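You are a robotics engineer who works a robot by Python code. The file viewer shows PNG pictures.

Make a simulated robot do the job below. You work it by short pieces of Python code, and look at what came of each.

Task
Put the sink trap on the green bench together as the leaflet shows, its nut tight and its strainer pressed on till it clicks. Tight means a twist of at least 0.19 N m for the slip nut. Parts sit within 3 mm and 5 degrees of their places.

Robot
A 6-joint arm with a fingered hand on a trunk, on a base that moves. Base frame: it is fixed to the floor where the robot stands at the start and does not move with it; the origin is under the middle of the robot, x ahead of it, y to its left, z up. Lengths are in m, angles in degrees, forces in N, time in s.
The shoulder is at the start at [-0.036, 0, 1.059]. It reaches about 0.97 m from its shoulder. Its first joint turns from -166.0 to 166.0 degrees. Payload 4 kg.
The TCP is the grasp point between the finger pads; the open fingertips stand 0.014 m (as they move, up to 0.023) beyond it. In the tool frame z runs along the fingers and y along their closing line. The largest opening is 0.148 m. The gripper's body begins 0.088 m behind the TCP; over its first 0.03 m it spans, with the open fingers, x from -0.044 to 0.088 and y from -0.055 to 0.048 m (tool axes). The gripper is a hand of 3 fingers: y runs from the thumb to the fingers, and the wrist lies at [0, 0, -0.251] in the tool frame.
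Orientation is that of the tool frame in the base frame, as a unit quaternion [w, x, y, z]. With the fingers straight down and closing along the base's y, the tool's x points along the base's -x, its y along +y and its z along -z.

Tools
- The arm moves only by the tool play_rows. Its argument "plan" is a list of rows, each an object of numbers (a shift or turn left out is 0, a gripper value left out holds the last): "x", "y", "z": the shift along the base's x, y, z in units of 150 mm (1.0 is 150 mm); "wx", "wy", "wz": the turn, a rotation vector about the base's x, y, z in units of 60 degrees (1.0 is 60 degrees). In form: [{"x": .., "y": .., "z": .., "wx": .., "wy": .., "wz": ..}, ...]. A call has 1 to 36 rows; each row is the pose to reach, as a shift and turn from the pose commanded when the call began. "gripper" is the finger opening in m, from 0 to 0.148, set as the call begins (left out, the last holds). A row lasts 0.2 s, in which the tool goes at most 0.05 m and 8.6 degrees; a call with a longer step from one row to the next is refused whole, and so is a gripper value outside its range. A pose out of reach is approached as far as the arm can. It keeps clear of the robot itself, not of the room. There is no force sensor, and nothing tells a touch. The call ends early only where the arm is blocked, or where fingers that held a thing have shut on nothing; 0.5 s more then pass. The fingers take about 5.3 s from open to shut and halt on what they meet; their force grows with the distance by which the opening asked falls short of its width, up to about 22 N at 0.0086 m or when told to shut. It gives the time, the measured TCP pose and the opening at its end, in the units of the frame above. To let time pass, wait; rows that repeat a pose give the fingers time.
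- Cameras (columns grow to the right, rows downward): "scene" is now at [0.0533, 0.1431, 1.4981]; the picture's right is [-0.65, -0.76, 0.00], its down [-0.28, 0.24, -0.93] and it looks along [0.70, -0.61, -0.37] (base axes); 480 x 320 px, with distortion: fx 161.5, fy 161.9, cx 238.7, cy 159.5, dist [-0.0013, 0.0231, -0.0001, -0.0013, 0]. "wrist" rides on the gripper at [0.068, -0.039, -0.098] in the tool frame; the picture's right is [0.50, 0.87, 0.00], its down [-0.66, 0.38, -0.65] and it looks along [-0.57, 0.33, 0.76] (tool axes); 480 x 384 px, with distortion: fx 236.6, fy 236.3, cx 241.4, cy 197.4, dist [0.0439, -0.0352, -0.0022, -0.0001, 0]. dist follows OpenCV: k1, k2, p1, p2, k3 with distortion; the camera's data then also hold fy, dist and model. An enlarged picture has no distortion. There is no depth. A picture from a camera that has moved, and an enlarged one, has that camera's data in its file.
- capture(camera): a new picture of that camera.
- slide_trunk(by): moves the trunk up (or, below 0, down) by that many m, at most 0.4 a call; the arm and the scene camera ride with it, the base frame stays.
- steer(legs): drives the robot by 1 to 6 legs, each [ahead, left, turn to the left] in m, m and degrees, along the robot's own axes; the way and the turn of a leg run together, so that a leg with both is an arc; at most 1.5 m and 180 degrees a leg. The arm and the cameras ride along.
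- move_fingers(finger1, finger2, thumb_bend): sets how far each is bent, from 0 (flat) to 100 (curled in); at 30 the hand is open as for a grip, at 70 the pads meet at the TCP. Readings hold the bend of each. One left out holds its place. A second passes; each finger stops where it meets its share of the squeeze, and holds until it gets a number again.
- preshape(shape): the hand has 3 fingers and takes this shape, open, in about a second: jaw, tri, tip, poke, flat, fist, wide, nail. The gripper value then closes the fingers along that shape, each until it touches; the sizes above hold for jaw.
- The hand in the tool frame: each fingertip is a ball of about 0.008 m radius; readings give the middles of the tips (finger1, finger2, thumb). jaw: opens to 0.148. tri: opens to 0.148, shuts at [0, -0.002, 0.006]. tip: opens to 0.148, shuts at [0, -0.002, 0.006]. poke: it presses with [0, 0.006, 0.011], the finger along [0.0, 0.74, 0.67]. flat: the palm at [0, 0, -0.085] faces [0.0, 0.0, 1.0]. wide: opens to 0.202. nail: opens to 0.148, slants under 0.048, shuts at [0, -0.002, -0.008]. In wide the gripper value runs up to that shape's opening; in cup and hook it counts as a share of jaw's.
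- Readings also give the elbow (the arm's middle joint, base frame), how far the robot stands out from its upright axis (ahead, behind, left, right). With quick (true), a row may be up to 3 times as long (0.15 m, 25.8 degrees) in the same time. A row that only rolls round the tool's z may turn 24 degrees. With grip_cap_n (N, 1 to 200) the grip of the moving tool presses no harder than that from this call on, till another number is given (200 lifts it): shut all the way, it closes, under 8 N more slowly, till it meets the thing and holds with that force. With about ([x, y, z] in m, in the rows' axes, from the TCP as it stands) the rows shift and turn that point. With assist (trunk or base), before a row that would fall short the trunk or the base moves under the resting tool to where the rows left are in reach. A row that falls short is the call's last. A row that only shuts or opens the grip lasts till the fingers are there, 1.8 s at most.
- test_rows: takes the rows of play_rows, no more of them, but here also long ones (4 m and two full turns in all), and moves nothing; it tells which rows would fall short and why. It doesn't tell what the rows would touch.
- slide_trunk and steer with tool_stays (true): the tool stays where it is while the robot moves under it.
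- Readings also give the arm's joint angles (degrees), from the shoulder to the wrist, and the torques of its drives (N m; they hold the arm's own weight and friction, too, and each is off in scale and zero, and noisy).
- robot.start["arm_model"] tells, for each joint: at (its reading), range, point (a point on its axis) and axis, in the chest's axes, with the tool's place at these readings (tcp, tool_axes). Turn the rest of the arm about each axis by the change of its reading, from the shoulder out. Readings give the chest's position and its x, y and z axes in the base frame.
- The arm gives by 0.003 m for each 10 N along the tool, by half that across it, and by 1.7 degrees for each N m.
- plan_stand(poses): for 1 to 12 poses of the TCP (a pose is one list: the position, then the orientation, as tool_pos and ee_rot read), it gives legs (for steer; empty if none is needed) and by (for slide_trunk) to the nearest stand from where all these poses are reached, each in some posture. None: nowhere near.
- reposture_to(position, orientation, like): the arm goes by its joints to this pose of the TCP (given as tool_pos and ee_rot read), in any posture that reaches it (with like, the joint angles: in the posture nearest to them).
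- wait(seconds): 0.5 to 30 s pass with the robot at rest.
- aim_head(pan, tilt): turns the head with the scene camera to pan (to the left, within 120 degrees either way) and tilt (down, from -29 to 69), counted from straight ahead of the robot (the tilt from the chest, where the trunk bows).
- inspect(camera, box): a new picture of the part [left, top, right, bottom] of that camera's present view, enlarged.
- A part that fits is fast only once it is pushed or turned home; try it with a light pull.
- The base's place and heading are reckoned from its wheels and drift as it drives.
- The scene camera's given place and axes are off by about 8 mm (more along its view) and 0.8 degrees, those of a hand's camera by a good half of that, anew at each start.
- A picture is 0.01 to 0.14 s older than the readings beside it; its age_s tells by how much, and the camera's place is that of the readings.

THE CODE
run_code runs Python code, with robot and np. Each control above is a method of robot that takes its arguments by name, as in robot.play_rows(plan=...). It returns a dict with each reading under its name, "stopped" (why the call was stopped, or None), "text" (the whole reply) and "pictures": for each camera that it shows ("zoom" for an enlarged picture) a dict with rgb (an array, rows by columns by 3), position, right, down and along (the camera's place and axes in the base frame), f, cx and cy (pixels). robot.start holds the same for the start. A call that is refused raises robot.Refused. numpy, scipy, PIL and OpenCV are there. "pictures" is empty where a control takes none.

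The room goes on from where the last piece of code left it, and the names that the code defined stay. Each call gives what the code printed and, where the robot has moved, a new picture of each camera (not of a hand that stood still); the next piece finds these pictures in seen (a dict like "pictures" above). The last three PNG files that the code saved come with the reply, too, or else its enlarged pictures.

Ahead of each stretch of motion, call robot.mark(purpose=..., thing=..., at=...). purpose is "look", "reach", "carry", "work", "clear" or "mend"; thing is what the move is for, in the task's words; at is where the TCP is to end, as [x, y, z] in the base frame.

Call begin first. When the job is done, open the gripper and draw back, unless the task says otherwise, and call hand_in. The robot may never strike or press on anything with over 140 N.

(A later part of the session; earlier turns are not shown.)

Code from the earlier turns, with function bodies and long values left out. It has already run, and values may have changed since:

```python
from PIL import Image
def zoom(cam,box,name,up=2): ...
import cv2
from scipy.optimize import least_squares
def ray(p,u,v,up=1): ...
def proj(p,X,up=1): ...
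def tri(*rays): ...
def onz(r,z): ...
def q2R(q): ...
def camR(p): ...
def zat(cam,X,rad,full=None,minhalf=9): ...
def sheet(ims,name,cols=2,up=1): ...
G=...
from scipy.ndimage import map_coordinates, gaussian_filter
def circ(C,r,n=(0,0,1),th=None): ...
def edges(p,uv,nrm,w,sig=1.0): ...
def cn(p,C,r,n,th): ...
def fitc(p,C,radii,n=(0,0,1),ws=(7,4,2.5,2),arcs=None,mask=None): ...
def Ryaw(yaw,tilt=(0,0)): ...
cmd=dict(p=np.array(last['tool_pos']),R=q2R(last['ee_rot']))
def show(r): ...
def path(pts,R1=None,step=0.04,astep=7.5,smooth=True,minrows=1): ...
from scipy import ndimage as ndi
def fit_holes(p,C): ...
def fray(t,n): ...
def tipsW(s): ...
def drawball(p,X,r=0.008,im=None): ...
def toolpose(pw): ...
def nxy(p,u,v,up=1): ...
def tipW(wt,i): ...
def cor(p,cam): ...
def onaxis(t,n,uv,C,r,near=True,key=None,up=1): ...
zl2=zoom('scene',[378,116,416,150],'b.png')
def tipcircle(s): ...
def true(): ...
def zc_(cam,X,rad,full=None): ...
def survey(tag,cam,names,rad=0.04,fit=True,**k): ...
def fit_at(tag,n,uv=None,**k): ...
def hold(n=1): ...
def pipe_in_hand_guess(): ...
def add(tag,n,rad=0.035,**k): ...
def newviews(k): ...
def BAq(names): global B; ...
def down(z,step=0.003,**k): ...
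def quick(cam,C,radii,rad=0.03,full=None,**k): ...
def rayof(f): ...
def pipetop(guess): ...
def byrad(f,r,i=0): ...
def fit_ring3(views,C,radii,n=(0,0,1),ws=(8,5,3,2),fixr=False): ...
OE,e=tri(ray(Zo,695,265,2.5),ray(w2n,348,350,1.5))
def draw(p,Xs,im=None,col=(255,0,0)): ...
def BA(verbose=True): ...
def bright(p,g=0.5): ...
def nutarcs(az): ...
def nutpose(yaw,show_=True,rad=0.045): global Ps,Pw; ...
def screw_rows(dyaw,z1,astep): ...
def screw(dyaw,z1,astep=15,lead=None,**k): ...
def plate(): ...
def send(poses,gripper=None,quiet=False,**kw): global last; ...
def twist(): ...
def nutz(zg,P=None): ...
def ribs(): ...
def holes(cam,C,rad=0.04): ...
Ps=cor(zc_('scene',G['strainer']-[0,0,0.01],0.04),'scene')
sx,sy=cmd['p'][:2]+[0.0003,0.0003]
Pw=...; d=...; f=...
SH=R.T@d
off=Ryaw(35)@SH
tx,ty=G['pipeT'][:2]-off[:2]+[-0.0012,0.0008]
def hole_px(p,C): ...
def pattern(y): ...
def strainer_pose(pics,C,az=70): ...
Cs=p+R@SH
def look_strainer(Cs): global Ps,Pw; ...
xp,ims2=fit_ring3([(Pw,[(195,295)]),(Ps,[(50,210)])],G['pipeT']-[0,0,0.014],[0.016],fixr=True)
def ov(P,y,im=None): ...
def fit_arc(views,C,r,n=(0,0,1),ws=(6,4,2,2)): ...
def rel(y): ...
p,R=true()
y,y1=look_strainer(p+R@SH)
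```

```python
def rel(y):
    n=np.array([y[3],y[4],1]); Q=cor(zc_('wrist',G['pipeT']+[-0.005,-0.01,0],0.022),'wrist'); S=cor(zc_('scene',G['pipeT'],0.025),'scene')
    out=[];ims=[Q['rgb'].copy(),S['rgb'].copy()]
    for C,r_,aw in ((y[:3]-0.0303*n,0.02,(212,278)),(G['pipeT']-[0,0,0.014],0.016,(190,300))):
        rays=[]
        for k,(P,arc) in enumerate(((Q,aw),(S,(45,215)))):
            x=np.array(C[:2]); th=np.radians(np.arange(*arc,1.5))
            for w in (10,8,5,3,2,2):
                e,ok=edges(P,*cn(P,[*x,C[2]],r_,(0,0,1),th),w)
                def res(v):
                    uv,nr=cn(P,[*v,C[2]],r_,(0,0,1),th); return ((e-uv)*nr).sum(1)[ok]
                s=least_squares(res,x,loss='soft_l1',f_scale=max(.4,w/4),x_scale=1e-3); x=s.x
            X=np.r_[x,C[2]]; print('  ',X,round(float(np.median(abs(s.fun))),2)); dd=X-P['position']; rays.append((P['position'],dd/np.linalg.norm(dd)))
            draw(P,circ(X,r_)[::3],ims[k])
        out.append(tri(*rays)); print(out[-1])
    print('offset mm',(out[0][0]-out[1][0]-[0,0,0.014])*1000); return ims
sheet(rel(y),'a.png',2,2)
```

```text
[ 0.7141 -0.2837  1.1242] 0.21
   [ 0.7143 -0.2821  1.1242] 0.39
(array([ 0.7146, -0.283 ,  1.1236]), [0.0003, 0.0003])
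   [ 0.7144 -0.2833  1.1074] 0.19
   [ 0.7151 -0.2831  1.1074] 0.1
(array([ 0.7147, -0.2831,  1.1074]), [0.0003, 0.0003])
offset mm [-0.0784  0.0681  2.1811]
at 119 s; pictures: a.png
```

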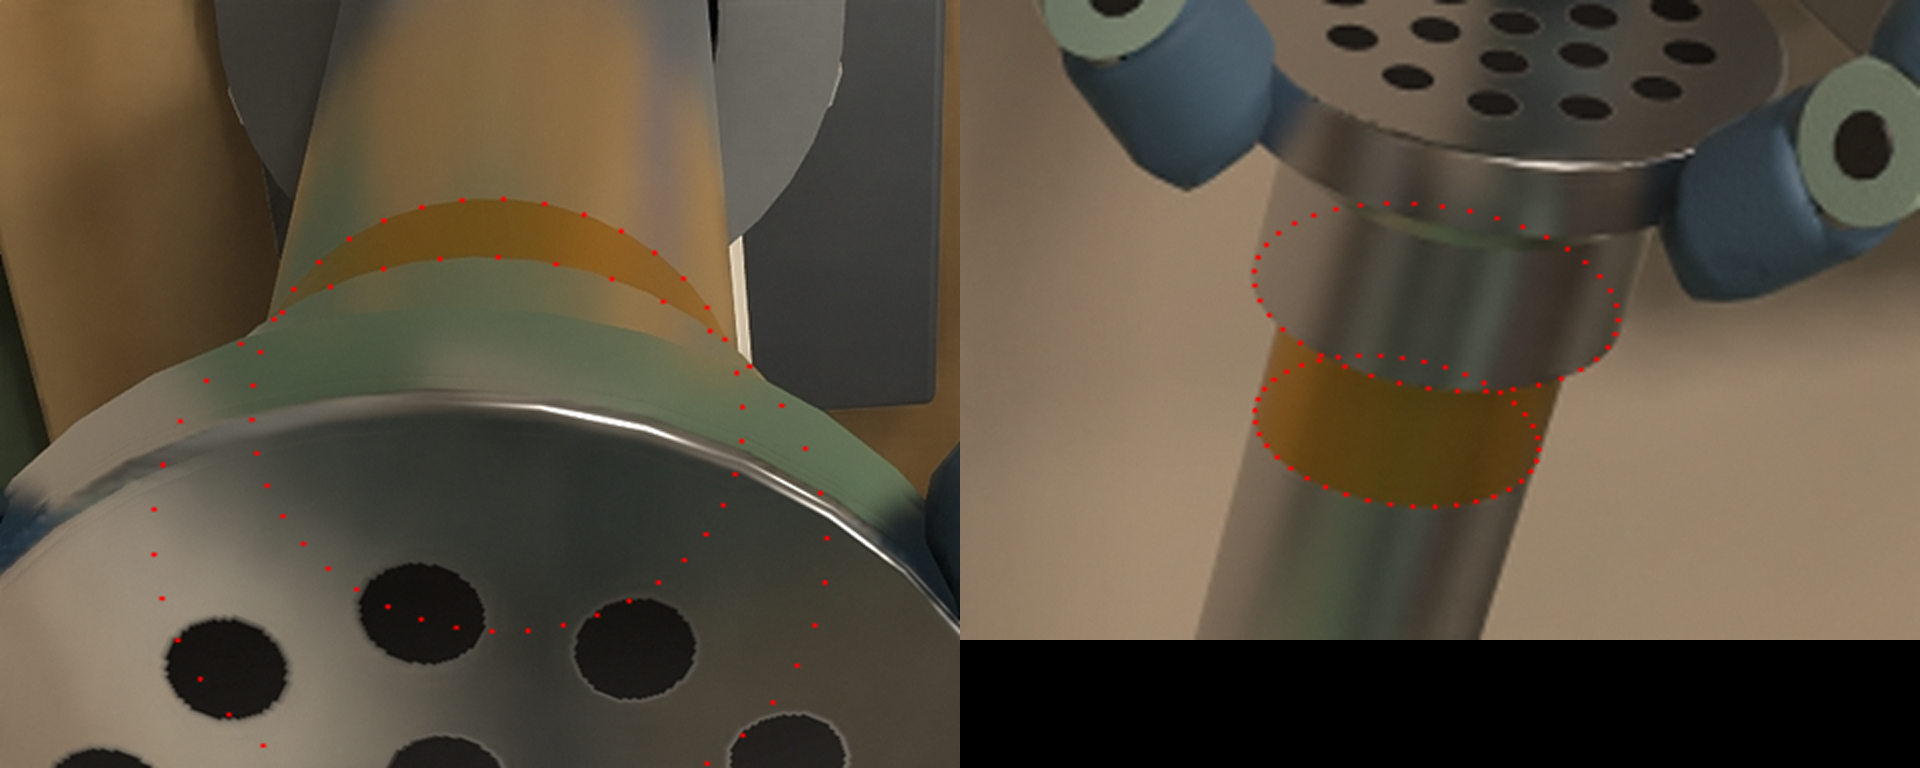

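```python
r=down(cmd['p'][2]-0.007,0.0018)
p,R=true()
y,y1=look_strainer(p+R@SH); print('in hand',R.T@(y1[:3]-p))
sheet([ov(Pw,y),ov(Ps,y)],'a.png',2,1.5)
```

```text
t 120.4 stopped None pos [0.7151, -0.2825, 1.1476] err mm [ 1.  -0.  -0.4] rot err [-0.23  0.11  0.16] grip 0.0522 bend [57.0, 56.0, 56.0]
   tips [[0.0283, 0.0159, 0.0055], [-0.0285, 0.0177, 0.0057], [0.0004, -0.0328, 0.005]] 
   q [35.9, 17.3, 0.0, 67.5, 6.2, 86.4, -160.6] tau [0.67, -18.63, 0.82, -7.02, -0.04, -0.01, -0.04] chest [0.2187, 0.0018, 1.065]
true [ 0.7139 -0.2835  1.1478] err mm [-0.3 -1.  -0.2] rot [-0.16  0.18  0.11] tip centre [ 0.7144 -0.2831  1.1424] r 0.0329
strainer top [ 0.7148 -0.283   1.1476] lean [0.18 0.2 ] az 69.7 0.486 n [19, 20] med 0.62
strainer top [ 0.7148 -0.2829  1.1472] lean [ 0.13 -0.03] az 69.7 0.487 n [19] med 0.07
in hand [-0.0011 -0.      0.0007]
at 120 s; pictures: scene, wrist, a.png
```

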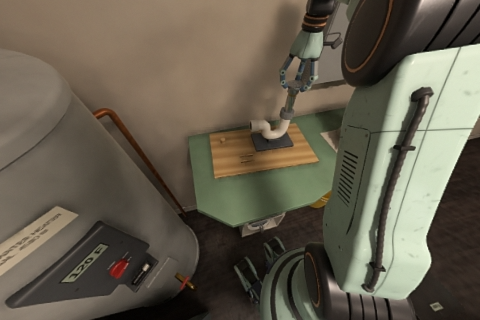

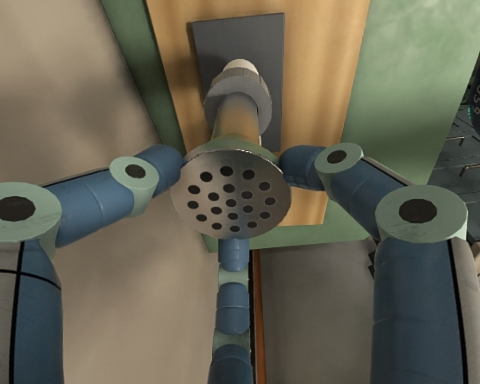

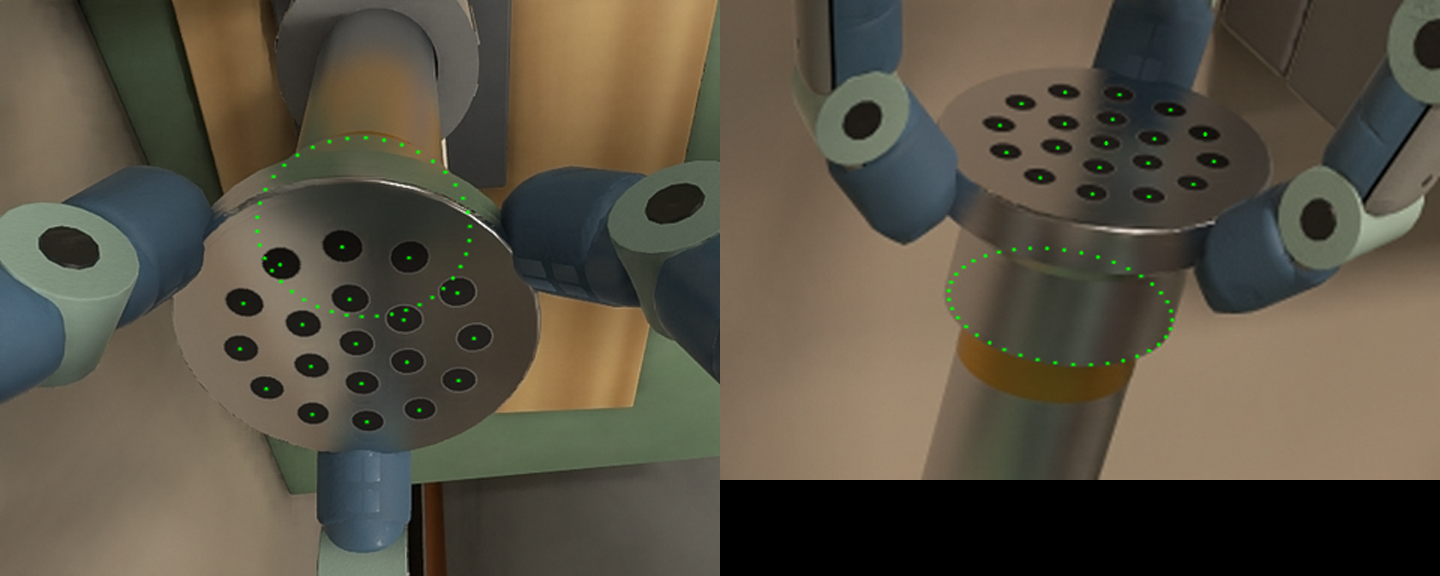

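```python
robot.mark(purpose='work',thing='strainer',at=[*cmd['p'][:2],1.129])
r=down(1.134,0.0028)
p,R=true()
y,y1=look_strainer(p+R@SH); print('in hand',R.T@(y1[:3]-p))
sheet([ov(Pw,y),ov(Ps,y)],'a.png',2,1.5)
```

```text
t 122.0 stopped None pos [0.7134, -0.2844, 1.1371] err mm [-0.7 -1.9  3.1] rot err [-0.23  0.11  0.06] grip 0.0524 bend [57.0, 56.0, 56.0]
   tips [[0.0272, 0.017, 0.0058], [-0.0285, 0.0177, 0.0057], [0.0004, -0.0328, 0.005]] 
   q [35.8, 17.2, 0.0, 69.7, 6.2, 84.2, -160.7] tau [0.15, -14.86, 0.86, -5.03, 0.1, 0.03, -0.04] chest [0.2184, 0.0018, 1.0651]
true [ 0.7154 -0.284   1.137 ] err mm [ 1.3 -1.5  3. ] rot [-0.2   0.08  0.08] tip centre [ 0.7162 -0.2835  1.1315] r 0.0328
strainer top [ 0.7161 -0.2834  1.1364] lean [-0.93  0.86] az 69.4 0.487 n [19, 20] med 0.99
strainer top [ 0.7163 -0.2832  1.1367] lean [0.05 0.07] az 69.4 0.488 n [19] med 0.08
in hand [-0.0012  0.0001  0.0003]
at 122 s; pictures: scene, wrist, a.png
```

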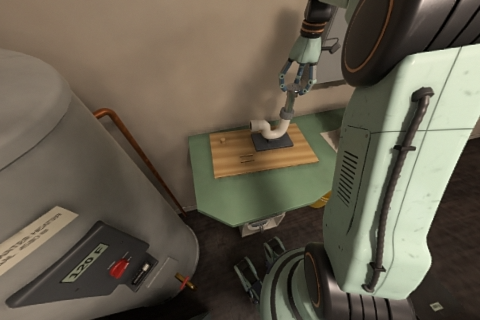

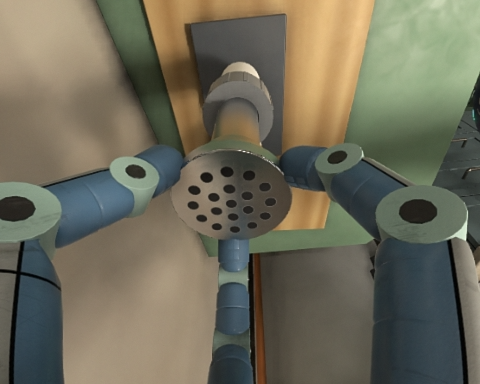

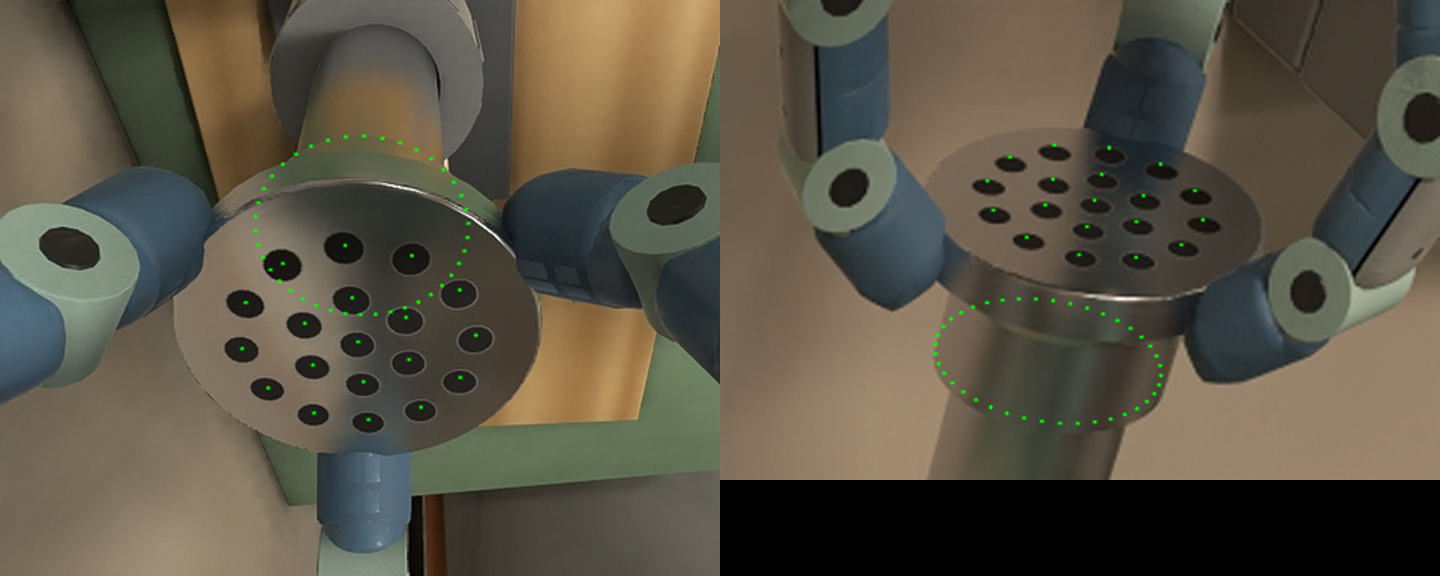

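```python
PA=np.array([0.7151,-0.2831,1.0])
def topz(zg,P=None):
    P=cor(zc_('scene',[0.715,-0.2837,1.125],0.036),'scene') if P is None else P
    f=fit_holes(P,np.r_[PA[:2],zg]); f=fit_holes(P,f['C']); X,e=tri(rayof(f),(PA,np.array([0,0,1.]))); print('strainer top z',round(X[2],4),e,f['inl'],round(f['med'],2)); return X[2],f['im']
tz,im0=topz(1.136)
r=down(1.1295,0.0015)
p,R=true()
Pw=cor(zc_('wrist',p+R@SH-[0,0,0.014],0.05),'wrist'); y1=strainer_pose([Pw],p+R@SH); print('in hand',R.T@(y1[:3]-p))
tz,im=topz(y1[2])
sheet([im0,im,Pw],'a.png',2,1.5)
```

```text
strainer top z 1.136 [0.0, 0.0] 20 0.05
t 123.0 stopped None pos [0.7136, -0.284, 1.1366] err mm [-0.5 -1.5  7.1] rot err [-0.31 -0.04  0.16] grip 0.0528 bend [57.0, 56.0, 56.0]
   tips [[0.0272, 0.017, 0.0058], [-0.0291, 0.0171, 0.0053], [0.0004, -0.0328, 0.005]] 
   q [35.7, 17.1, 0.0, 69.8, 6.1, 84.0, -160.6] tau [-1.17, -9.93, 0.95, -2.97, 0.27, 0.16, 0.0] chest [0.2184, 0.0004, 1.0639]
true [ 0.7146 -0.2835  1.136 ] err mm [ 0.5 -1.   6.5] rot [-0.41  0.02  0.12] tip centre [ 0.7155 -0.283   1.1307] r 0.0329
strainer top [ 0.7155 -0.2828  1.1363] lean [0.13 0.23] az 69.5 0.487 n [19] med 0.07
in hand [-0.0011  0.0001 -0.0003]
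strainer top z 1.1358 [0.0002, 0.0002] 18 0.04
at 123 s; pictures: scene, wrist, a.png
```

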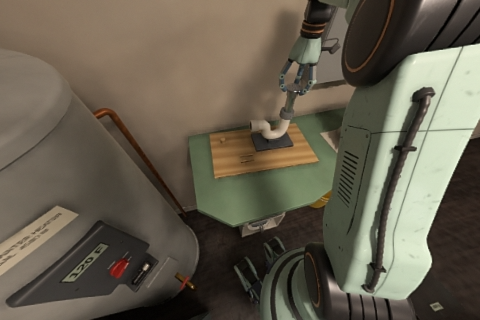

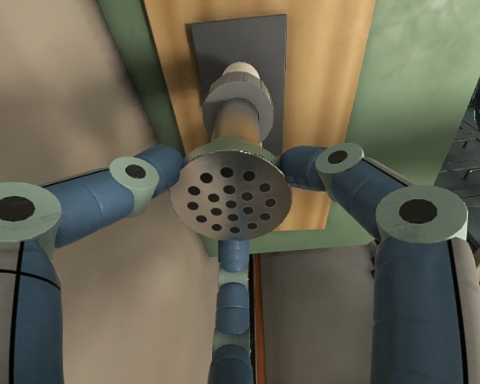

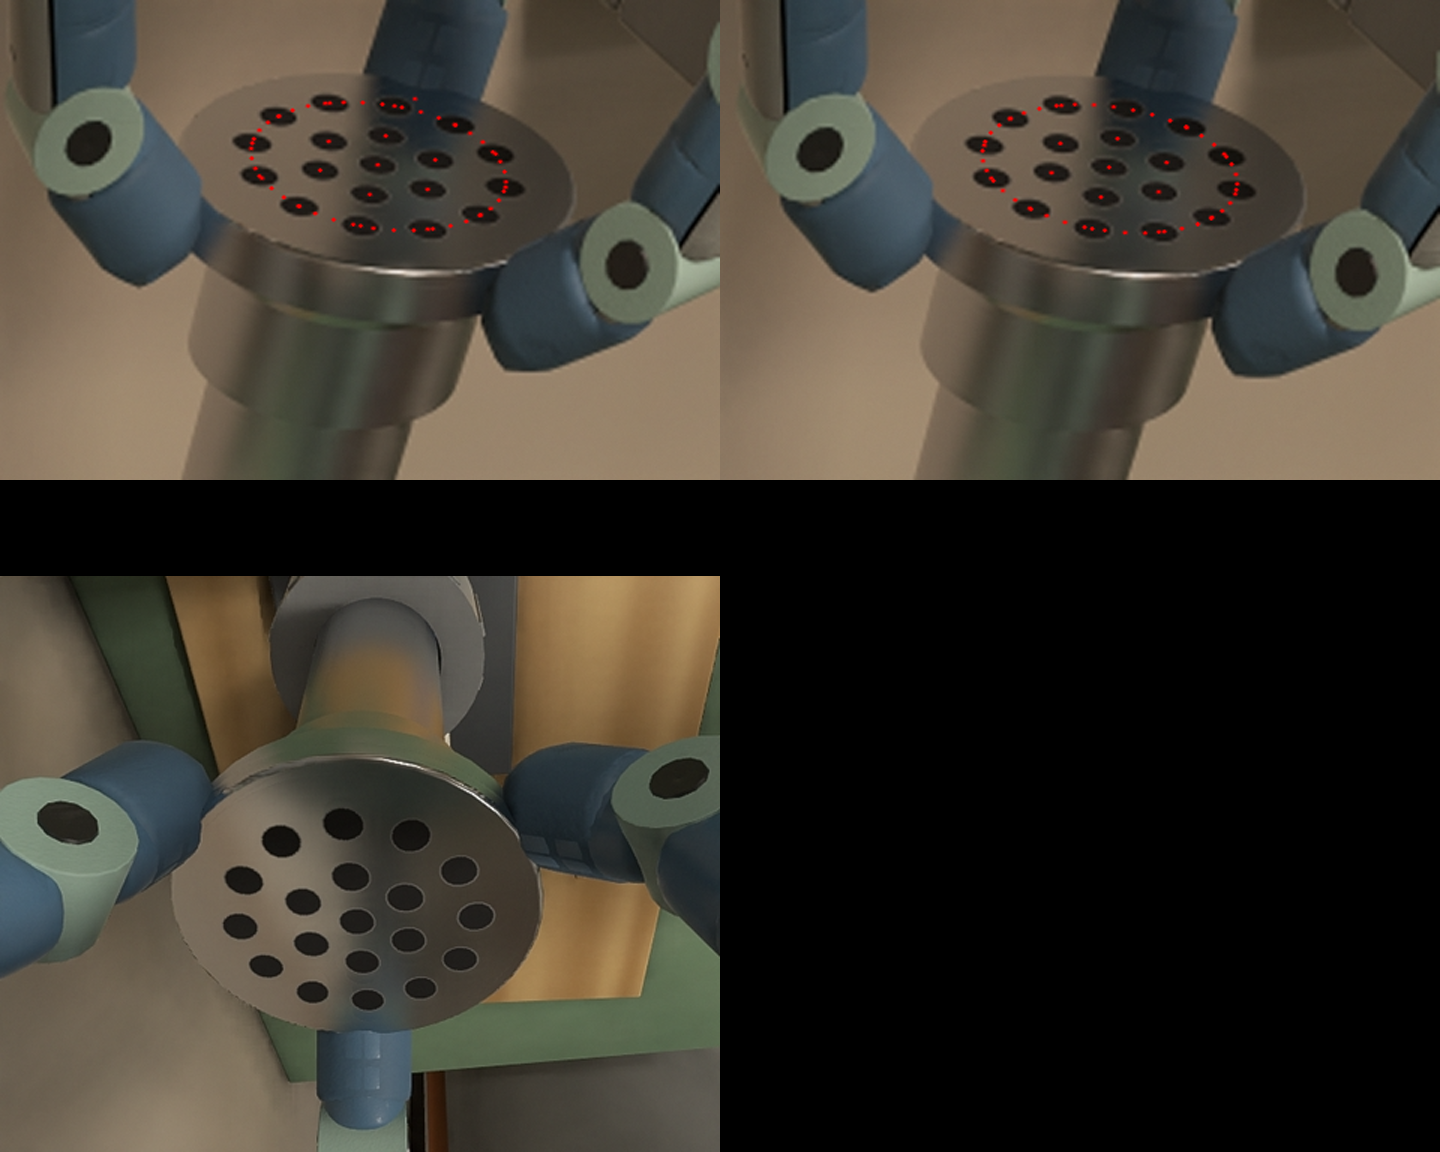

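```python
L=zl2['rgb']
Image.fromarray(L[85:225,70:170]).resize((800,1120),Image.BICUBIC).save('a.png')
Image.fromarray(L[190:320,30:200]).resize((1190,910),Image.BICUBIC).save('b.png')
Pp=cor(zc_('scene',[0.73,-0.24,0.9],0.085),'scene'); sheet([Pp],'c.png',1,3)
```

```text
at 123 s; pictures: a.png, b.png, c.png
```

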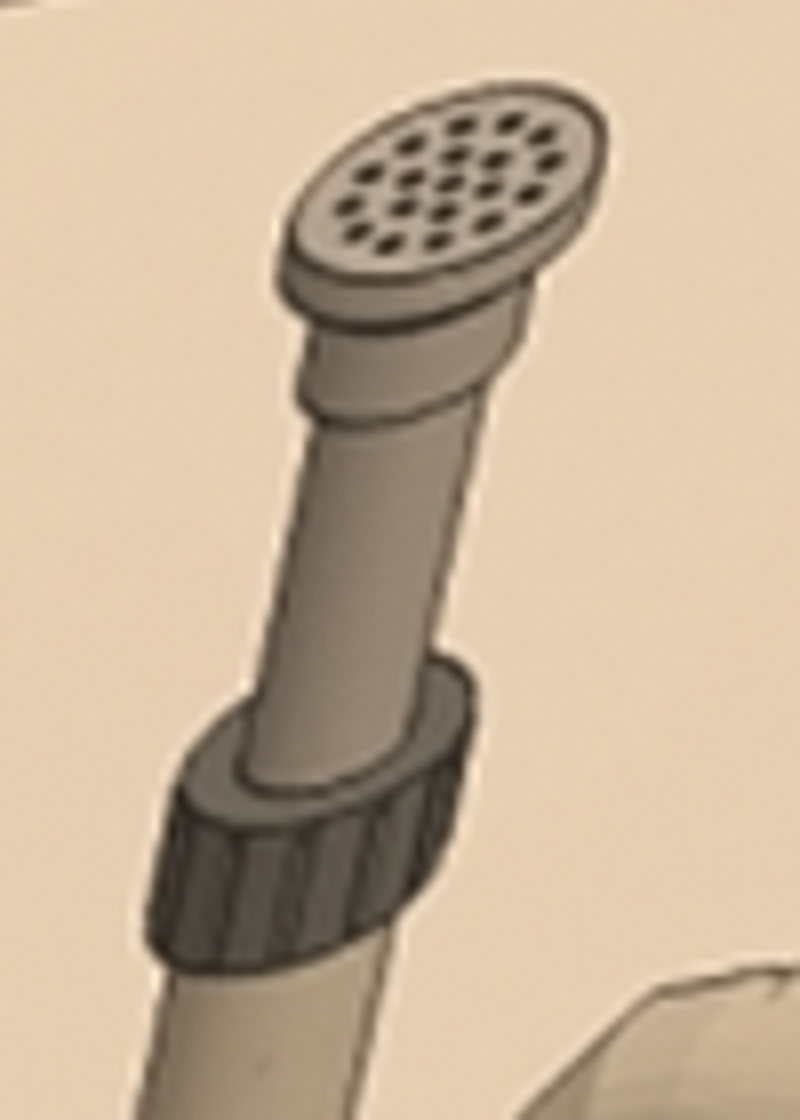

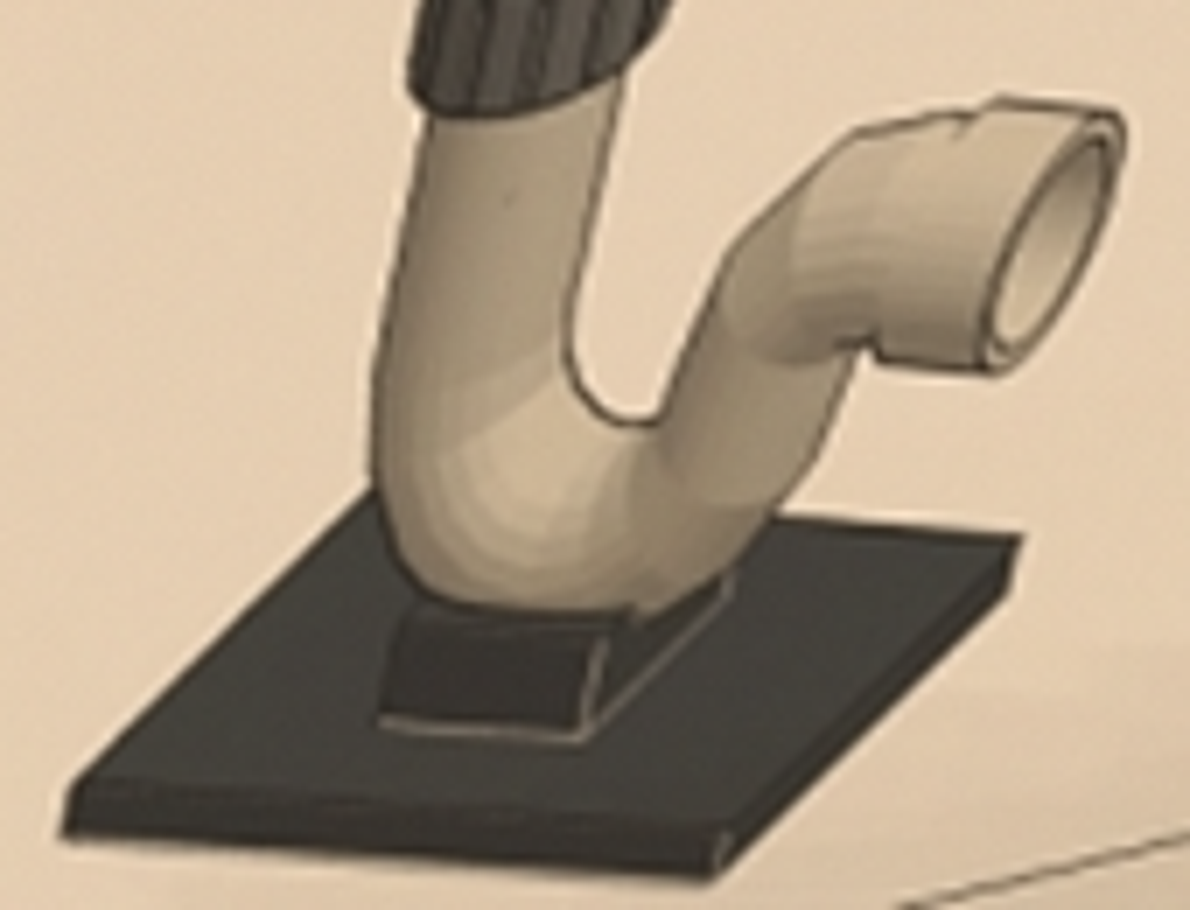

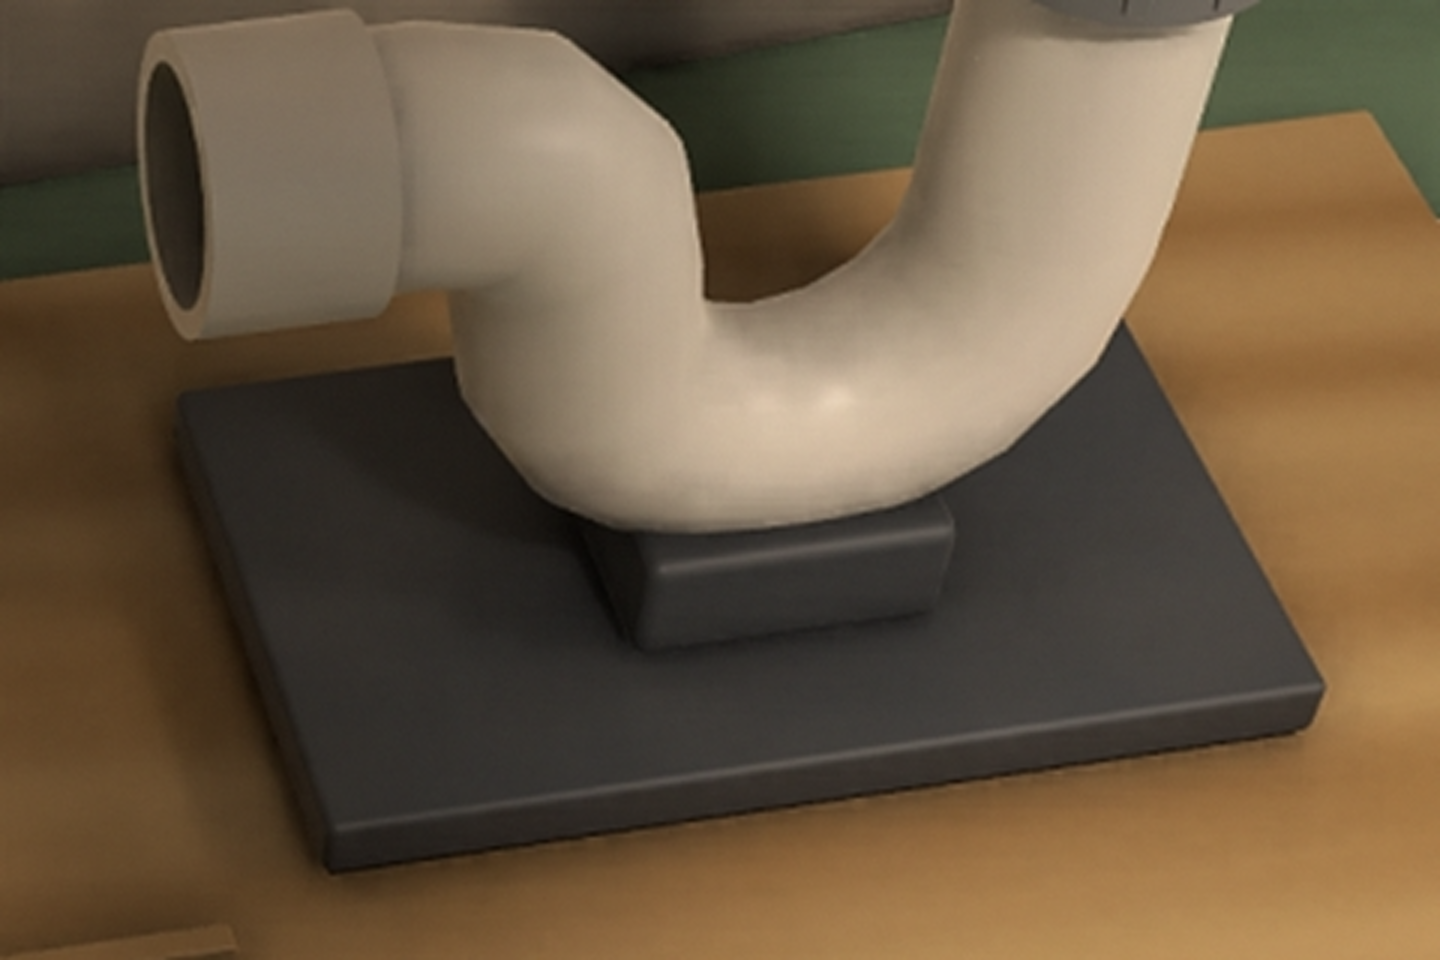

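```python
ZB=0.8712
c=[onz(ray(Pp,*uv,3),ZB+0.012) for uv in [(179,395),(327,830),(1327,684)]]
ex=c[1]-c[2]; print(np.linalg.norm(ex),np.linalg.norm(c[0]-c[1])); ex/=np.linalg.norm(ex); ey=np.cross([0,0,1],ex); print('axis az',np.degrees(np.arctan2(ex[1],ex[0])))
loc=lambda X: np.array([(X-G['trap'])@ex,(X-G['trap'])@ey,X[2]-ZB])
print([loc(x) for x in c],loc(OE))
x0_,x1_=loc(c[2])[0],loc(c[1])[0]; hw=np.linalg.norm(c[0]-c[1])/2
fb=lambda q:(np.array(q,float)+.5)/7-.5+[30,190]; fa=lambda q:(np.array(q,float)+.5)/8-.5+[70,85]
P3=np.array([[x0_,-hw,.012],[x1_,-hw,.012],[x1_,hw,.012],[x0_,-hw,0],[x1_,-hw,0],[x1_,hw,0],[0.1497,0,0.1128]])
P2=fb([(78,779),(728,825),(1019,538),(65,833),(712,881),(1006,594),(1054,240)])
cur=[('s',0,0.0288,[(293,238),(330,275),(400,277),(500,245),(580,190),(603,140),(570,92),(520,86),(420,112),(330,175)]),
 ('s',0,0.01848,[(348,206),(357,234),(390,244),(438,241),(488,222),(531,194),(550,161),(543,134),(511,122),(461,126),(411,145),(369,174)]),
 ('s',-0.0303,0.0203,[(302,400),(340,425),(400,420),(460,397),(510,355)]),
 ('n',0,0.0275,[(183,795),(215,820),(280,825),(360,803),(430,762),(472,705),(460,665)]),('n',0,0.0163,[(243,770),(290,794),(350,782),(405,742)]),
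 ('n',-0.026,0.0275,[(150,940),(190,970),(260,968),(340,940),(410,895)])]
ZN=1.0386-ZB
def pj(M,X):
    h=np.c_[X,np.ones(len(X))]@np.r_[M,1].reshape(3,4).T; return h[:,:2]/h[:,2:]
X3=np.r_[P3,[[0,0,ZN],[0,0,0.262]]]; X2=np.r_[P2,fa([(328,741),(450,183)])]
A=[];bb=[]
for X,u in zip(X3,X2):
    A+=[np.r_[X,1,0,0,0,0,-u[0]*X],np.r_[0,0,0,0,X,1,-u[1]*X]]; bb+=list(u)
M0=np.linalg.lstsq(np.array(A),np.array(bb),rcond=None)[0]
def res(v):
    M=v[:11]; o=[(pj(M,P3)-P2).ravel(),3*(pj(M,np.array([[0,0,v[11]]]))-fa([(450,183)])).ravel()]
    for k,dz,rr,pts in cur:
        uv=pj(M,circ([0,0,(v[11] if k=='s' else ZN)+dz],rr,th=np.linspace(0,2*np.pi,720)))
        t=np.gradient(uv,axis=0); t/=np.linalg.norm(t,axis=1)[:,None]
        q=fa(pts); i=np.linalg.norm(q[:,None]-uv[None],axis=2).argmin(1); dq=q-uv[i]; o.append(dq[:,0]*t[i,1]-dq[:,1]*t[i,0])
    return np.concatenate(o)
s=least_squares(res,np.r_[M0,0.262],x_scale='jac'); sg=np.sqrt(2*s.cost/(len(s.fun)-12))
print('strainer top by leaflet',s.x[11]+ZB,'+-',sg*np.sqrt(np.linalg.inv(s.jac.T@s.jac)[11,11]),'rms px',sg)
```

```text
0.18000085672110014 0.10787795840752973
axis az 70.27421753231714
[array([ 0.1288, -0.0548,  0.012 ]), array([0.1298, 0.0531, 0.012 ]), array([-0.0502,  0.0531,  0.012 ])] [0.151  0.0013 0.1128]
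strainer top by leaflet 1.1363491860041477 +- 0.0006311609847591447 rms px 0.3820727801052455
at 123 s; pictures: none, as the robot has not moved
```

```python
r=down(1.1265,0.0015)
p,R=true()
Pw=cor(zc_('wrist',p+R@SH-[0,0,0.014],0.05),'wrist'); y1=strainer_pose([Pw],p+R@SH); print('in hand',R.T@(y1[:3]-p))
tz,im0=topz(1.1358)
if abs(tz-1.1358)<0.0006:
    r=send([(np.array([*cmd['p'][:2],z]),cmd['R']) for z in (1.130,1.134,1.1365,1.138,1.139)])
    p,R=true()
    Pw=cor(zc_('wrist',p+R@SH-[0,0,0.014],0.05),'wrist'); y1=strainer_pose([Pw],p+R@SH); print('in hand',R.T@(y1[:3]-p))
    tz,im=topz(1.137)
    sheet([im0,im,Pw,plate()],'a.png',2,1.5)
```

```text
t 123.7 stopped None pos [0.7138, -0.2843, 1.1358] err mm [-0.3 -1.8  9.3] rot err [-0.49 -0.22  0.02] grip 0.0529 bend [57.0, 57.0, 56.0]
   tips [[0.029, 0.0153, 0.0049], [-0.0291, 0.0171, 0.0053], [0.0004, -0.0328, 0.005]] 
   q [35.7, 16.9, 0.0, 70.3, 6.1, 83.6, -160.6] tau [-0.62, -7.03, 0.66, 0.27, 0.03, 0.56, -0.04] chest [0.2184, 0.0007, 1.0639]
true [ 0.7142 -0.2828  1.1349] err mm [ 0.  -0.3  8.4] rot [-0.45 -0.12  0.01] tip centre [ 0.7145 -0.2822  1.1299] r 0.0331
strainer top [ 0.715  -0.2822  1.1356] lean [-0.13  0.17] az 69.5 0.487 n [19] med 0.06
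in hand [-0.001  -0.0001 -0.0006]
strainer top z 1.1358 [0.0001, 0.0001] 18 0.04
t 125.0 stopped None pos [0.7151, -0.2819, 1.1388] err mm [ 1.   0.6 -0.2] rot err [-0.19  0.36  0.16] grip 0.053 bend [57.0, 57.0, 55.0]
   tips [[0.029, 0.0153, 0.0049], [-0.0291, 0.0171, 0.0053], [0.0004, -0.0328, 0.005]] 
   q [35.7, 17.2, 0.0, 69.1, 6.1, 84.9, -160.6] tau [1.02, -18.32, 0.86, -8.1, 0.05, 0.04, -0.02] chest [0.2181, 0.0011, 1.0639]
true [ 0.7142 -0.2849  1.1386] err mm [ 0.1 -2.4 -0.4] rot [-0.18  0.31  0.12] tip centre [ 0.7145 -0.2844  1.1336] r 0.0331
strainer top [ 0.7151 -0.2847  1.1382] lean [ 0.21 -0.22] az 70.0 0.487 n [19] med 0.09
in hand [-0.0009 -0.0003  0.0004]
strainer top z 1.1383 [0.0001, 0.0001] 21 0.06
at 125 s; pictures: scene, wrist, a.png
```

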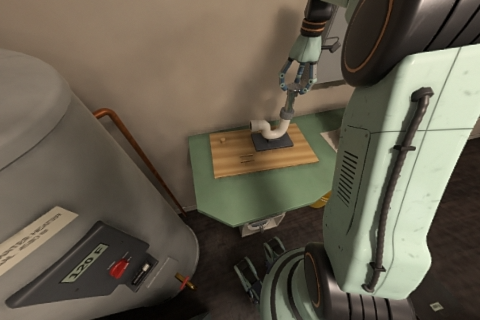

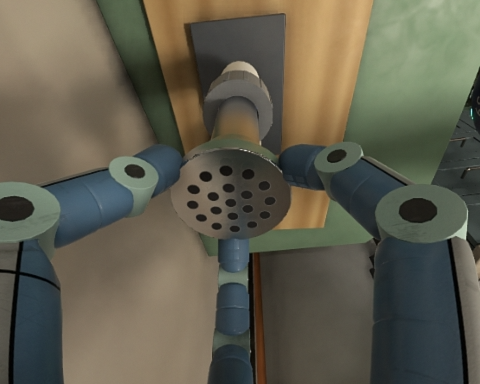

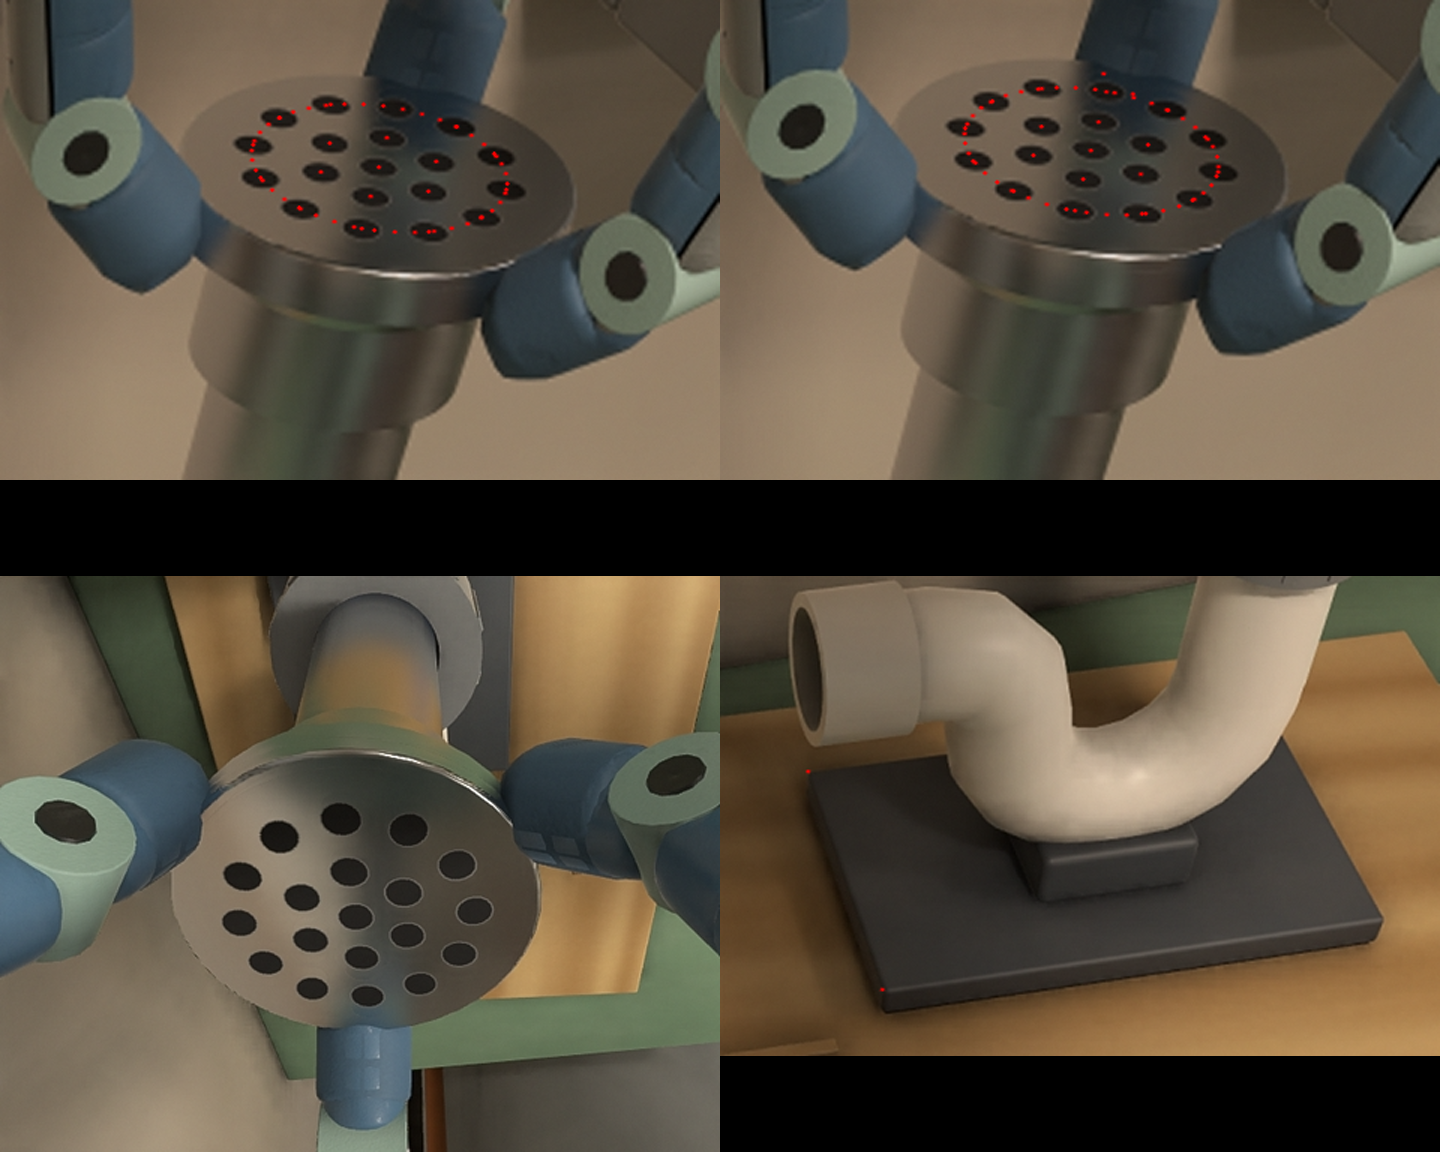

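```python
Sa=cor(zc_('scene',[0.715,-0.2837,1.085],0.062),'scene')
r=down(1.143,0.002)
p,R=true()
tz,im=topz(1.142)
Sb=cor(zc_('scene',[0.715,-0.2837,1.085],0.062),'scene')
sheet([Sa,Sb,im],'a.png',2,1.5)
```

```text
t 125.8 stopped None pos [0.7153, -0.2833, 1.1437] err mm [ 1.2 -0.8  0.7] rot err [-0.19  0.36  0.16] grip 0.053 bend [57.0, 57.0, 55.0]
   tips [[0.029, 0.0153, 0.0049], [-0.0291, 0.0171, 0.0053], [0.0004, -0.0328, 0.005]] 
   q [35.8, 17.3, 0.0, 68.3, 6.1, 85.6, -160.6] tau [0.76, -18.25, 0.64, -8.03, 0.04, 0.03, -0.01] chest [0.2181, 0.0011, 1.064]
true [ 0.7151 -0.2835  1.1426] err mm [ 1.  -1.  -0.4] rot [-0.06  0.16  0.01] tip centre [ 0.7154 -0.2829  1.1375] r 0.0331
strainer top z 1.1424 [0.0001, 0.0001] 18 0.04
at 126 s; pictures: scene, wrist, a.png
```

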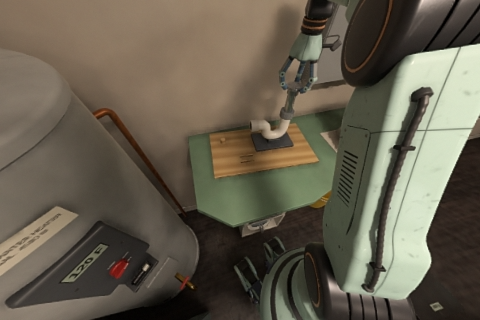

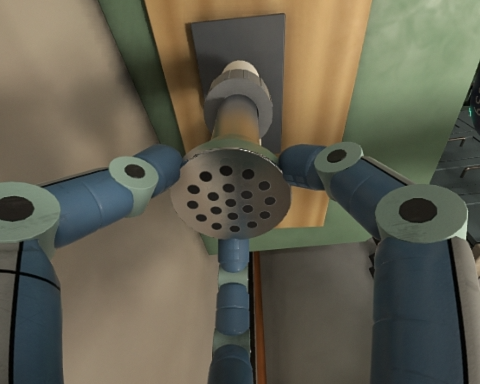

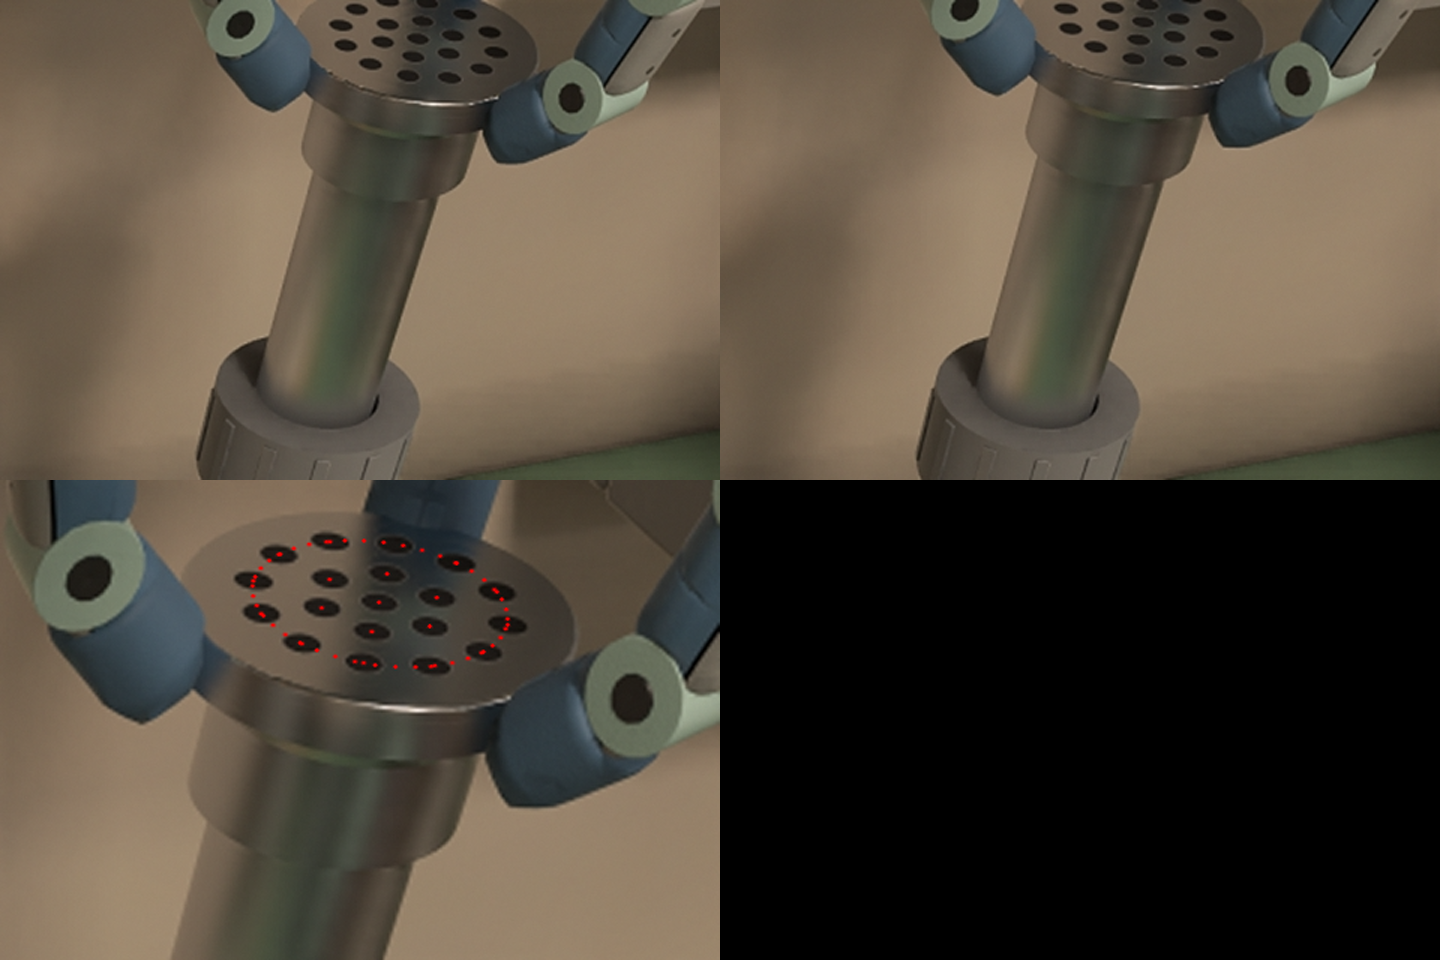

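```python
robot.mark(purpose='mend',thing='strainer and pipe',at=[*cmd['p'][:2],1.136])
ims=[]
for z in (1.1385,1.1365,1.1285):
    r=down(z,0.002)
    p,R=true()
    tz,im=topz(max(1.1358,z-0.0007)); ims.append(im)
sheet(ims,'a.png',3)
```

```text
t 126.7 stopped None pos [0.714, -0.2821, 1.1386] err mm [-0.1  0.4  0.1] rot err [-0.27  0.22  0.16] grip 0.053 bend [57.0, 57.0, 55.0]
   tips [[0.029, 0.0153, 0.0049], [-0.0291, 0.0171, 0.0053], [0.0004, -0.0328, 0.005]] 
   q [35.7, 17.1, 0.0, 69.3, 6.1, 84.8, -160.6] tau [0.99, -19.08, 0.73, -7.17, 0.17, -0.03, -0.05] chest [0.2181, 0.0011, 1.0639]
true [ 0.7141 -0.2826  1.1394] err mm [-0.1 -0.1  0.9] rot [-0.15  0.22  0.13] tip centre [ 0.7144 -0.282   1.1343] r 0.0331
strainer top z 1.1375 [0.0, 0.0] 18 0.03
t 128.1 stopped None pos [0.7138, -0.2825, 1.137] err mm [-0.3 -0.   0.5] rot err [-0.19  0.36  0.16] grip 0.0533 bend [57.0, 57.0, 55.0]
   tips [[0.0285, 0.0158, 0.0049], [-0.0291, 0.0165, 0.0046], [0.0004, -0.0328, 0.005]] 
   q [35.7, 17.1, 0.0, 69.6, 6.1, 84.4, -160.6] tau [0.68, -18.59, 0.97, -7.79, 0.13, -0.01, -0.04] chest [0.2181, 0.0011, 1.0639]
true [ 0.7143 -0.2836  1.136 ] err mm [ 0.2 -1.1 -0.5] rot [-0.14  0.19  0.07] tip centre [ 0.7147 -0.2832  1.1312] r 0.033
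strainer top z 1.1364 [0.0001, 0.0001] 19 0.04
t 129.5 stopped None pos [0.7138, -0.2821, 1.1358] err mm [-0.3  0.4  7.3] rot err [-0.42 -0.07  0.27] grip 0.0534 bend [57.0, 57.0, 55.0]
   tips [[0.0285, 0.0158, 0.0049], [-0.0291, 0.0165, 0.0046], [0.0004, -0.0328, 0.005]] 
   q [35.8, 16.9, 0.0, 70.2, 6.2, 83.7, -160.8] tau [0.92, -9.72, 0.53, -1.43, -0.23, 0.28, -0.01] chest [0.2169, 0.001, 1.0651]
true [ 0.7134 -0.2829  1.1348] err mm [-0.7 -0.5  6.3] rot [-0.38 -0.2   0.18] tip centre [ 0.7138 -0.2826  1.13  ] r 0.033
strainer top z 1.1359 [0.0001, 0.0001] 18 0.04
at 130 s; pictures: scene, wrist, a.png
```

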